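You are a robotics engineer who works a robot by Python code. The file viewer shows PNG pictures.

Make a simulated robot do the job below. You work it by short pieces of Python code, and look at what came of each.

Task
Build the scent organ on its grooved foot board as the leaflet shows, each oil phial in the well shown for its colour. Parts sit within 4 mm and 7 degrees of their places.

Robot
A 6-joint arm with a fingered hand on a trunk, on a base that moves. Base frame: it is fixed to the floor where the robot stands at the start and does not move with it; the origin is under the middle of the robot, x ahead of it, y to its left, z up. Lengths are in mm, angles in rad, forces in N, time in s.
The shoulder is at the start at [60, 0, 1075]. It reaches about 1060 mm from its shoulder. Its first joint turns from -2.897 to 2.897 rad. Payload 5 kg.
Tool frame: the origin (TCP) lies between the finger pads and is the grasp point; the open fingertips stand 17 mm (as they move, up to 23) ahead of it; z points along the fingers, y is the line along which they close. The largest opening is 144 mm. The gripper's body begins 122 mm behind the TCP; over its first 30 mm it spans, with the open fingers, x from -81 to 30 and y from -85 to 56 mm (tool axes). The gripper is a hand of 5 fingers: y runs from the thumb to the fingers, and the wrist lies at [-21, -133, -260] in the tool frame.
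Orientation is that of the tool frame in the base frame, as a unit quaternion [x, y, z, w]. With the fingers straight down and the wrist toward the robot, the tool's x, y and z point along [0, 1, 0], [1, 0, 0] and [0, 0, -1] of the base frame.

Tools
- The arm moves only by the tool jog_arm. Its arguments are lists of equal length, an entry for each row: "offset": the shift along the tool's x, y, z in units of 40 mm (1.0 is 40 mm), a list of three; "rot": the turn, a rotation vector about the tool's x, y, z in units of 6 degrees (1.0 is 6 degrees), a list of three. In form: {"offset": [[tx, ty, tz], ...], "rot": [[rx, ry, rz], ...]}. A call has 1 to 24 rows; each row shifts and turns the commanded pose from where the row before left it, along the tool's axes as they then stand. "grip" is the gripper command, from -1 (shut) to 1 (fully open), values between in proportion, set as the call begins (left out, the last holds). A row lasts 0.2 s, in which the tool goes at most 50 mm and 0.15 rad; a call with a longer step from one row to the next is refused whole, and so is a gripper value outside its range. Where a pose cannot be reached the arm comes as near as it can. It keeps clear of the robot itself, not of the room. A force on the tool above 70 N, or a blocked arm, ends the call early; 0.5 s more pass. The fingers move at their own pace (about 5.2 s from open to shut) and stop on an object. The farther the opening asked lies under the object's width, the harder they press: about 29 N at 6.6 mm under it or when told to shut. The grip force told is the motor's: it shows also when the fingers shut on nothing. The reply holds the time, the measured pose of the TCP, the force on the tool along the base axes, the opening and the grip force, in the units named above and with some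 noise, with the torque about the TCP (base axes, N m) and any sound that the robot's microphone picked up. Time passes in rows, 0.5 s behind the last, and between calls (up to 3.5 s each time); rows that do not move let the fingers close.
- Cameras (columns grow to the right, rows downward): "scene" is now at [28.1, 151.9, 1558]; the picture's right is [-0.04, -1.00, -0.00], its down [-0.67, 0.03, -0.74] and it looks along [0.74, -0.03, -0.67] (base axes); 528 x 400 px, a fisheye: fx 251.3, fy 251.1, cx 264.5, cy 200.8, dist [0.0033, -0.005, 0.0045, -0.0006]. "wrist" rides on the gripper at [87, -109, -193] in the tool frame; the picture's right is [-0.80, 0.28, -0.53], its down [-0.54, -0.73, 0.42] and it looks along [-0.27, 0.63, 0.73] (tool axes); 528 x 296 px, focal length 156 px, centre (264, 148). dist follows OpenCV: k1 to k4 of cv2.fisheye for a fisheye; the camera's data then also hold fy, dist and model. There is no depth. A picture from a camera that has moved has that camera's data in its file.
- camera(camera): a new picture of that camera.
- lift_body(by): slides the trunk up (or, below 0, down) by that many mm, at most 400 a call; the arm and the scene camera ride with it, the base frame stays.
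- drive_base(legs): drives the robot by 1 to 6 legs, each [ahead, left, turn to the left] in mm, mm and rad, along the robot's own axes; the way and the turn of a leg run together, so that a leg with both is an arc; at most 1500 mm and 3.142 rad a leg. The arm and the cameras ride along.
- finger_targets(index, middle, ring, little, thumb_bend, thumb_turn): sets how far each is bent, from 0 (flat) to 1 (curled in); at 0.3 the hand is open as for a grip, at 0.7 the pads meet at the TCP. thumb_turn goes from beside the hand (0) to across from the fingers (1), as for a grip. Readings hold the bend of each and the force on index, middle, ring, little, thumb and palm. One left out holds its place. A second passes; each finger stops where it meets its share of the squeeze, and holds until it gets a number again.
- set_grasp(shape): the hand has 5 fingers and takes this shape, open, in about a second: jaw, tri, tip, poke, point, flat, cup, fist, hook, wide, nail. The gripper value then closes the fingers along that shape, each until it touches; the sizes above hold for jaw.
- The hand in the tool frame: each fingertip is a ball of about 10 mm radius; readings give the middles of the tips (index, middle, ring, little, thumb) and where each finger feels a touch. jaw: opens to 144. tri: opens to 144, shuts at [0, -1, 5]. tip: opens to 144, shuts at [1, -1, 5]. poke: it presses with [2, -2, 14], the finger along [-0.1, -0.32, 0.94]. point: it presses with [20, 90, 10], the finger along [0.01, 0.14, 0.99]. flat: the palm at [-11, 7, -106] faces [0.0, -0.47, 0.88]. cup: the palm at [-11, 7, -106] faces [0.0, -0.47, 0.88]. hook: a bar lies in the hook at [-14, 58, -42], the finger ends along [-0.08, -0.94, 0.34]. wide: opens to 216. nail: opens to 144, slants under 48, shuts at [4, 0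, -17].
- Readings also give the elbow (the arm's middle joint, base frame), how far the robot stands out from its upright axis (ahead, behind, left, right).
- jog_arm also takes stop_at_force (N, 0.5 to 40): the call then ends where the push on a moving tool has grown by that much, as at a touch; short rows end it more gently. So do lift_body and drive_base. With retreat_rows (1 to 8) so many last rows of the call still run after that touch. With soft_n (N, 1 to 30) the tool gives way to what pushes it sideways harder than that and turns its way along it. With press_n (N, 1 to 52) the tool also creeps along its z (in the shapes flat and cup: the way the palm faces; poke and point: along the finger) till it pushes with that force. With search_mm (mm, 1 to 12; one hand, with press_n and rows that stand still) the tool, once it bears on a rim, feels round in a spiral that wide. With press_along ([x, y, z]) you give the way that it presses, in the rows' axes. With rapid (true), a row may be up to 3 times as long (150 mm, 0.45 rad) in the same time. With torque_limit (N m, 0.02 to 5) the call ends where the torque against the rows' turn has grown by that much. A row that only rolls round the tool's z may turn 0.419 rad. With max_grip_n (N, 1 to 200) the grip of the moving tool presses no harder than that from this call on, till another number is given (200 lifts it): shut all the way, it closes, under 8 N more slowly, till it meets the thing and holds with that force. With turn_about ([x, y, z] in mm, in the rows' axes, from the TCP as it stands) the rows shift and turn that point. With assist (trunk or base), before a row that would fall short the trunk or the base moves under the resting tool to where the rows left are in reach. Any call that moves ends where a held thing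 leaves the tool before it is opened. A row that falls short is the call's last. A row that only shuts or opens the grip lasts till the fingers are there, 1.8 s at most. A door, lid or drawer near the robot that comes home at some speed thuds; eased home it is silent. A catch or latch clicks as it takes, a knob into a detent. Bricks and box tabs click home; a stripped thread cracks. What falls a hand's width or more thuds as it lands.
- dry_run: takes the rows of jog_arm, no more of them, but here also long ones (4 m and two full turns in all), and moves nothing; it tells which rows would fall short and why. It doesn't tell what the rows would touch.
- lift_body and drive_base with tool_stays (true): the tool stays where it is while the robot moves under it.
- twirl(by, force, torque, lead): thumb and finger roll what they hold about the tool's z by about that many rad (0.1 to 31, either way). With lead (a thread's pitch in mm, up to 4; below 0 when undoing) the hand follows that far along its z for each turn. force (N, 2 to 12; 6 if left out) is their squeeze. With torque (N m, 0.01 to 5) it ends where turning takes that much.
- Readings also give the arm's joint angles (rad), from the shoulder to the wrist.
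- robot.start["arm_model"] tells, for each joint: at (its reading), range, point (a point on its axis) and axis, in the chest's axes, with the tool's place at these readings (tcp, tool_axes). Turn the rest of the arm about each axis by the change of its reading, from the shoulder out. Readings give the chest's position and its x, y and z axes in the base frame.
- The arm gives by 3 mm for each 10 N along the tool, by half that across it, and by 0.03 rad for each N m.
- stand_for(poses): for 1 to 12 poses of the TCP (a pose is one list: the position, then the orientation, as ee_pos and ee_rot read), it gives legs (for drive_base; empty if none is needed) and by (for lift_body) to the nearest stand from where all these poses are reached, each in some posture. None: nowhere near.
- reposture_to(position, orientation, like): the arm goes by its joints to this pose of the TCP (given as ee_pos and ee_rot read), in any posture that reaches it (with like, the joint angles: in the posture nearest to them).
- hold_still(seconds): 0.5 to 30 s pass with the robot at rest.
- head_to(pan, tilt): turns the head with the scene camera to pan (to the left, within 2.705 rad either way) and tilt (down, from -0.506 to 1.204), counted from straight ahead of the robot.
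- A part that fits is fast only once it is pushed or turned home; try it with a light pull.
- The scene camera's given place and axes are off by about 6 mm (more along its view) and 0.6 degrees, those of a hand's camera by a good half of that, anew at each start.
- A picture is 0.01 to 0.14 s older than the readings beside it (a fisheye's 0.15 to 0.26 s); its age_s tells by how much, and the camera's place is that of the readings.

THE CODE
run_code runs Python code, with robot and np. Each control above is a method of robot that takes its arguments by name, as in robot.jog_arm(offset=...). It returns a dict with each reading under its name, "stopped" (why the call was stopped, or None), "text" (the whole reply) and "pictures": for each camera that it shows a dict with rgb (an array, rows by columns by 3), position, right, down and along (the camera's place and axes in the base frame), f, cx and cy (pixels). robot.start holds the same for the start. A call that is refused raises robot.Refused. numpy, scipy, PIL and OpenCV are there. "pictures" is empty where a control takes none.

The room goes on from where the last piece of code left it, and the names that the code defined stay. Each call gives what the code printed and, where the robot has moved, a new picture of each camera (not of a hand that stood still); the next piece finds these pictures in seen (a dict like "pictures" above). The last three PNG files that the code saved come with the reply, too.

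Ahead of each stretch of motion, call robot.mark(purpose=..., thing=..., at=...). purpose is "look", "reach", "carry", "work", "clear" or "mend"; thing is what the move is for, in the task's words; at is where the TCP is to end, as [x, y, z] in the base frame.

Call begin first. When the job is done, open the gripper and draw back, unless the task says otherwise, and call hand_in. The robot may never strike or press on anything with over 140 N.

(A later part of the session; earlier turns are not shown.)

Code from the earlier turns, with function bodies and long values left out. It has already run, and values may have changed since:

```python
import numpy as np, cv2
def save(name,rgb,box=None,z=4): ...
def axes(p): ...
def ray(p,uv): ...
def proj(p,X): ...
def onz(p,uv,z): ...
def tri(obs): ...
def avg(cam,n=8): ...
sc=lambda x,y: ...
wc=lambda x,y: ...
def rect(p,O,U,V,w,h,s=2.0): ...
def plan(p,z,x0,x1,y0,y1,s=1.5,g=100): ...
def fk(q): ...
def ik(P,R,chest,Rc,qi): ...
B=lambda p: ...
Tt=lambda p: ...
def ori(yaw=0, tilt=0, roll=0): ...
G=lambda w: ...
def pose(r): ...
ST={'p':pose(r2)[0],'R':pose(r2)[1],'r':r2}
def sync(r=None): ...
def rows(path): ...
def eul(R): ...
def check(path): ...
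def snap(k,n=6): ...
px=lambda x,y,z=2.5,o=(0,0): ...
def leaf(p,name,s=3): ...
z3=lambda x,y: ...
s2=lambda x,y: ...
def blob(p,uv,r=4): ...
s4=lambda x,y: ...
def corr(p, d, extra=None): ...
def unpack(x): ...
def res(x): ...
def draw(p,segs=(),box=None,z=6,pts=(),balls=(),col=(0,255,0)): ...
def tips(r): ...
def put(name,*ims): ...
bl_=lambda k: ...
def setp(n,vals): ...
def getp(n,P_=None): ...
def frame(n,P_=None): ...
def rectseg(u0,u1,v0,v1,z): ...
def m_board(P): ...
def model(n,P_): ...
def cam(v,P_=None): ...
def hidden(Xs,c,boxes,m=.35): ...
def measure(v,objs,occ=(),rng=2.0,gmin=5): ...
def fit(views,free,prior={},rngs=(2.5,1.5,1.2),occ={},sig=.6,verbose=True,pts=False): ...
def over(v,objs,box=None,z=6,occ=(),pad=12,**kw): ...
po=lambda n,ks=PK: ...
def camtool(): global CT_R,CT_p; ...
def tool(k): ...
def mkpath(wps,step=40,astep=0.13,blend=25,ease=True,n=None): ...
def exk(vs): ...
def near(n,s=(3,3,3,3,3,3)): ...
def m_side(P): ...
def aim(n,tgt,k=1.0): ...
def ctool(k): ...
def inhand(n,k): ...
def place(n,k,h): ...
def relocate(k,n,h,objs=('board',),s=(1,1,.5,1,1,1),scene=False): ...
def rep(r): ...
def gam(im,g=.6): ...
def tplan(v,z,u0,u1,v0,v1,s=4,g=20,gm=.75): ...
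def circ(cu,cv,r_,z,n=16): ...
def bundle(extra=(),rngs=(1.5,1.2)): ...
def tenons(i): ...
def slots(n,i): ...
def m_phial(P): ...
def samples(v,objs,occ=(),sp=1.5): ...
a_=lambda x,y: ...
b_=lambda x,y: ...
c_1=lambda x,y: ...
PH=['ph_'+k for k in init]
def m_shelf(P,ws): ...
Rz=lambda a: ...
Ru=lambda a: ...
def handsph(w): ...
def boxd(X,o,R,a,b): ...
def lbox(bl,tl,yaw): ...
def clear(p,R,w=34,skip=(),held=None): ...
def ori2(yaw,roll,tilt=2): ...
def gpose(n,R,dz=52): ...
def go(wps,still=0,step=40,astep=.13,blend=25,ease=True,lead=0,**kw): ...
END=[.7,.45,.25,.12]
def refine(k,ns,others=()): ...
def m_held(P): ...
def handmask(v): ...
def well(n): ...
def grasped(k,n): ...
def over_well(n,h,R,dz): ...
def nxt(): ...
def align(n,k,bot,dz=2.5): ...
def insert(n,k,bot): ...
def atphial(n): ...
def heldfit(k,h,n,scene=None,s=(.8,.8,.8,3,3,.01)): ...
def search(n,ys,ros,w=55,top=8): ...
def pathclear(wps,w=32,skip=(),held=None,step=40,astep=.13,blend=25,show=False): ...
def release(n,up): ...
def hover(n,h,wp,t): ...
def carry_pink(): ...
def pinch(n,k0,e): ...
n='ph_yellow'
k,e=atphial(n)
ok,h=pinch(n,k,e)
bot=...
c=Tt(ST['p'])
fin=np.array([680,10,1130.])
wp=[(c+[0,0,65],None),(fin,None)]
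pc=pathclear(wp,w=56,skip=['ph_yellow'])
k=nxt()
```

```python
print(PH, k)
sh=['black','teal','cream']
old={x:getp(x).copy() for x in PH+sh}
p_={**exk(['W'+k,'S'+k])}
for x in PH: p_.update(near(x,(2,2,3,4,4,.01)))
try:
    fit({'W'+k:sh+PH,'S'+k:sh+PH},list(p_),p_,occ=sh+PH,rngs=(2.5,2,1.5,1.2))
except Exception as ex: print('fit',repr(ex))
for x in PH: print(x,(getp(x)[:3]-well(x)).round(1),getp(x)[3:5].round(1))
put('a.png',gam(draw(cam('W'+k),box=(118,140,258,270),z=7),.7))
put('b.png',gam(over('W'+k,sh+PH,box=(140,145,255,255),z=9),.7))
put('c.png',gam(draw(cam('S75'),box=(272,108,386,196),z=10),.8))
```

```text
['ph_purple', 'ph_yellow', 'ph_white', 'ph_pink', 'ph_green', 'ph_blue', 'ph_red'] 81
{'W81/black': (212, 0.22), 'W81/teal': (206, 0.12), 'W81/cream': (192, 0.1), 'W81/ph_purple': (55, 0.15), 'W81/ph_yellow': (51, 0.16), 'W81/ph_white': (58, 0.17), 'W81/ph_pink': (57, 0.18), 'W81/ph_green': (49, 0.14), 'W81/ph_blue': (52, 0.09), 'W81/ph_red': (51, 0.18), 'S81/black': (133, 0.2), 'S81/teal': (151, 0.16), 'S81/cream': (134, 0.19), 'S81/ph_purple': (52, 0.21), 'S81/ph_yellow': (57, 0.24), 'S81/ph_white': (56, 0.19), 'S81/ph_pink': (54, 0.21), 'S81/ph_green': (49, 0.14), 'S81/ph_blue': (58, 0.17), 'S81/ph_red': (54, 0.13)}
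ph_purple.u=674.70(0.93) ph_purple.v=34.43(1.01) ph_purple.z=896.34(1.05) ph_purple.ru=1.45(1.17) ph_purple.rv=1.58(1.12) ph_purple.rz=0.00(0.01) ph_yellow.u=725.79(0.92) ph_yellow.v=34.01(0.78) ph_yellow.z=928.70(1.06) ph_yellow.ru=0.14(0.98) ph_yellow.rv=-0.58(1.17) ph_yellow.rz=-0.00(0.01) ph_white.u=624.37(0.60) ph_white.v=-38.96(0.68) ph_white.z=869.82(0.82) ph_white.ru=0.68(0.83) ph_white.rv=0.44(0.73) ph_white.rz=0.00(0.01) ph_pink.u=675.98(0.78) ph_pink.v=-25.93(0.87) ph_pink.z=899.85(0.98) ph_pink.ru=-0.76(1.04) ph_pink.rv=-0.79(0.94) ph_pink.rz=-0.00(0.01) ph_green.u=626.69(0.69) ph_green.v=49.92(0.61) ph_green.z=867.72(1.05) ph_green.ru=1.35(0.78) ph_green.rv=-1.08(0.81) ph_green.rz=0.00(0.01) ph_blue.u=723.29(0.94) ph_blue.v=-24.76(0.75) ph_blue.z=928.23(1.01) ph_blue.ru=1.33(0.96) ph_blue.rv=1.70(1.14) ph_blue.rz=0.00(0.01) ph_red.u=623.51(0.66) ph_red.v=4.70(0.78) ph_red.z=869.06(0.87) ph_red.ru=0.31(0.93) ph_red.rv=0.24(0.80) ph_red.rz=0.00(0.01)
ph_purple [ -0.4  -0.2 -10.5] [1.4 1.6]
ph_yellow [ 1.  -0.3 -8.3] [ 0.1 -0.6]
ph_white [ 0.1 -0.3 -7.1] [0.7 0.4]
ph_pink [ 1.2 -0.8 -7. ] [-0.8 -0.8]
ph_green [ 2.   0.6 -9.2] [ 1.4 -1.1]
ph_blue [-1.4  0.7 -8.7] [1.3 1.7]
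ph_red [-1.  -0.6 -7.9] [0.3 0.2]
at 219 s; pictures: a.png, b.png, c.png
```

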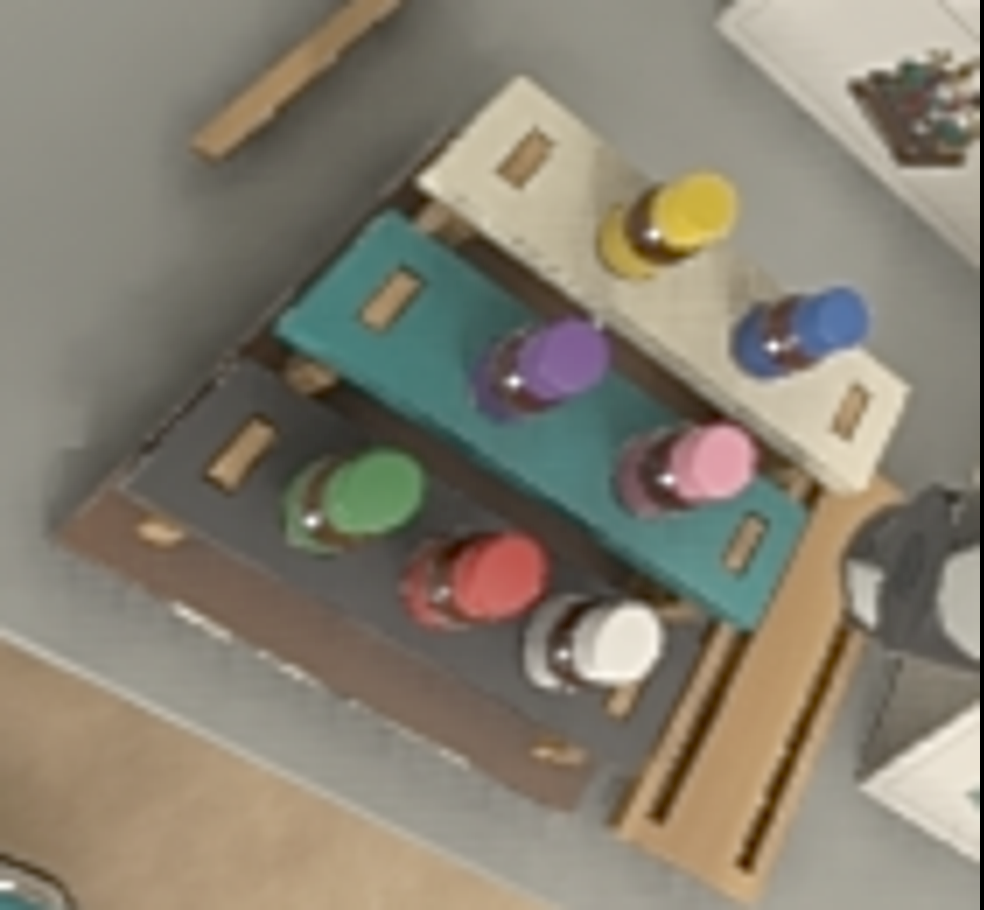

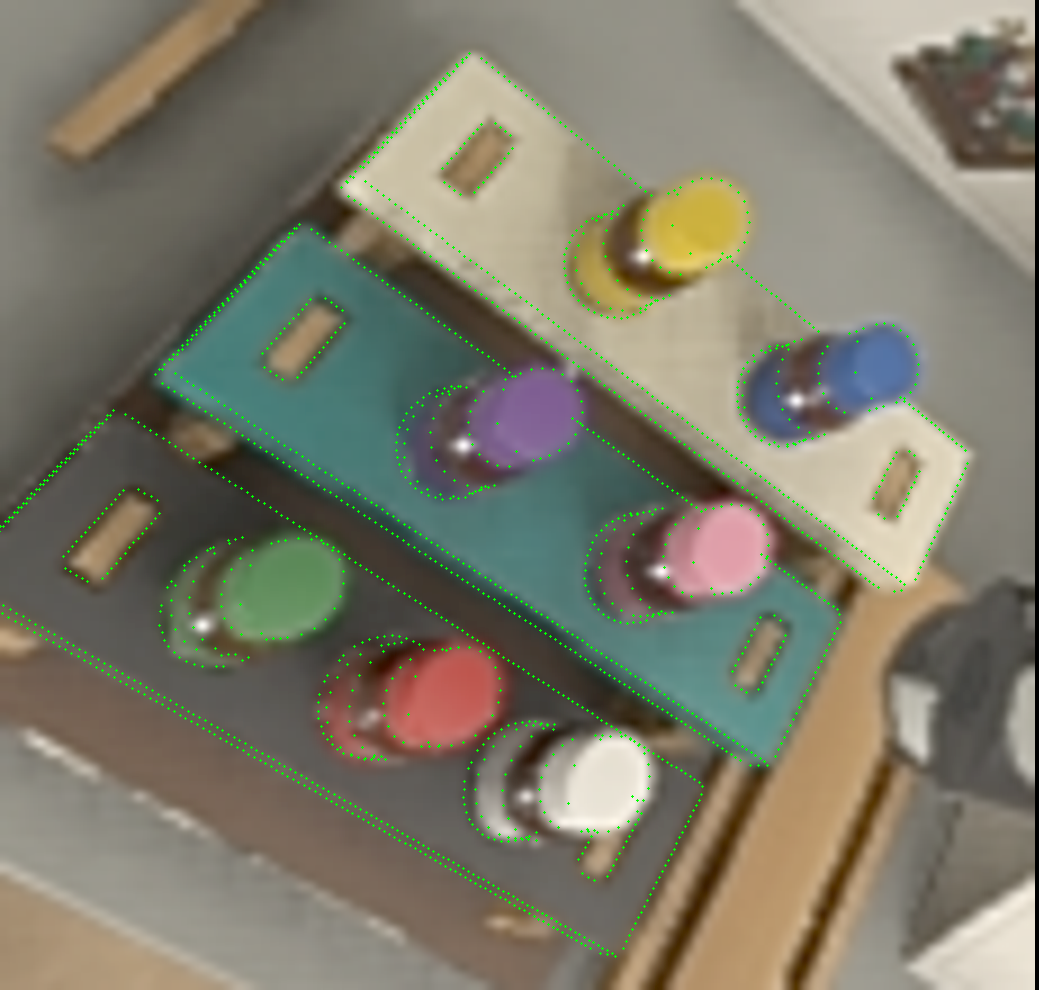

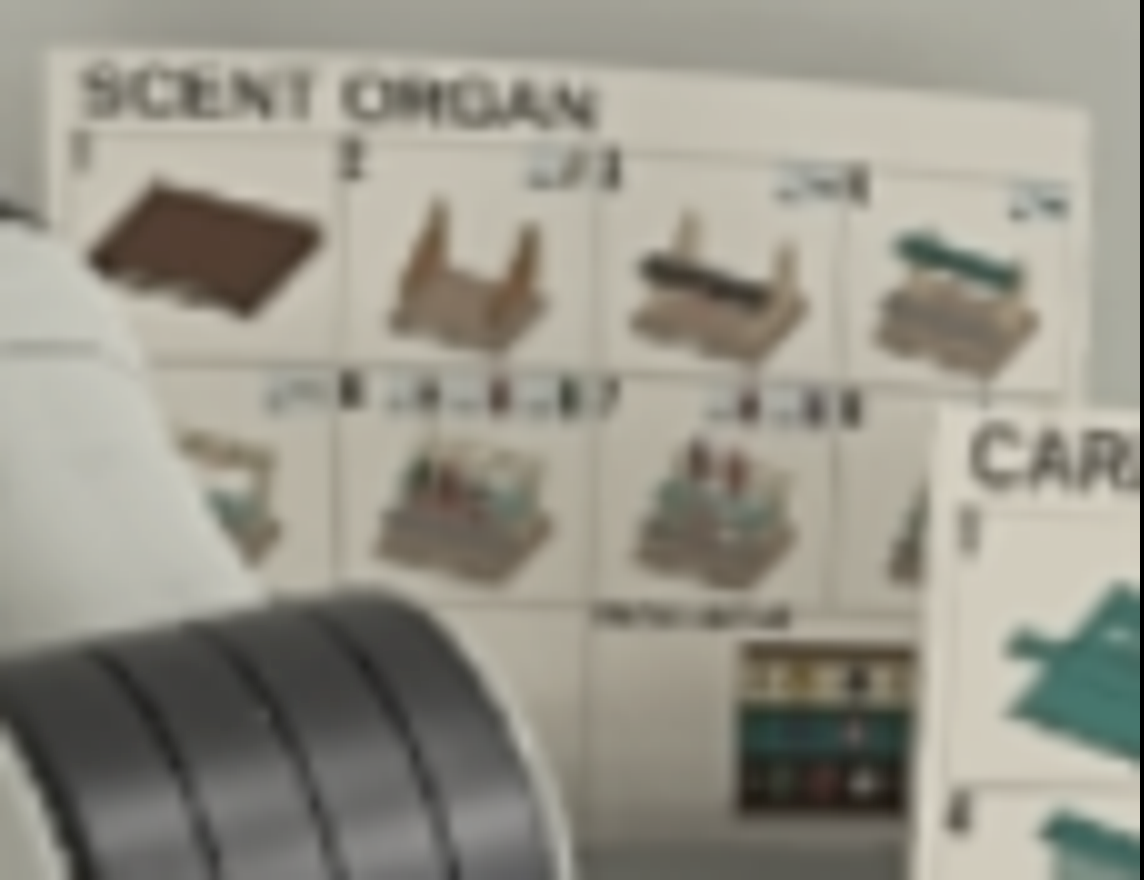

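Request:
hand_in()

```text
Handed in.
```

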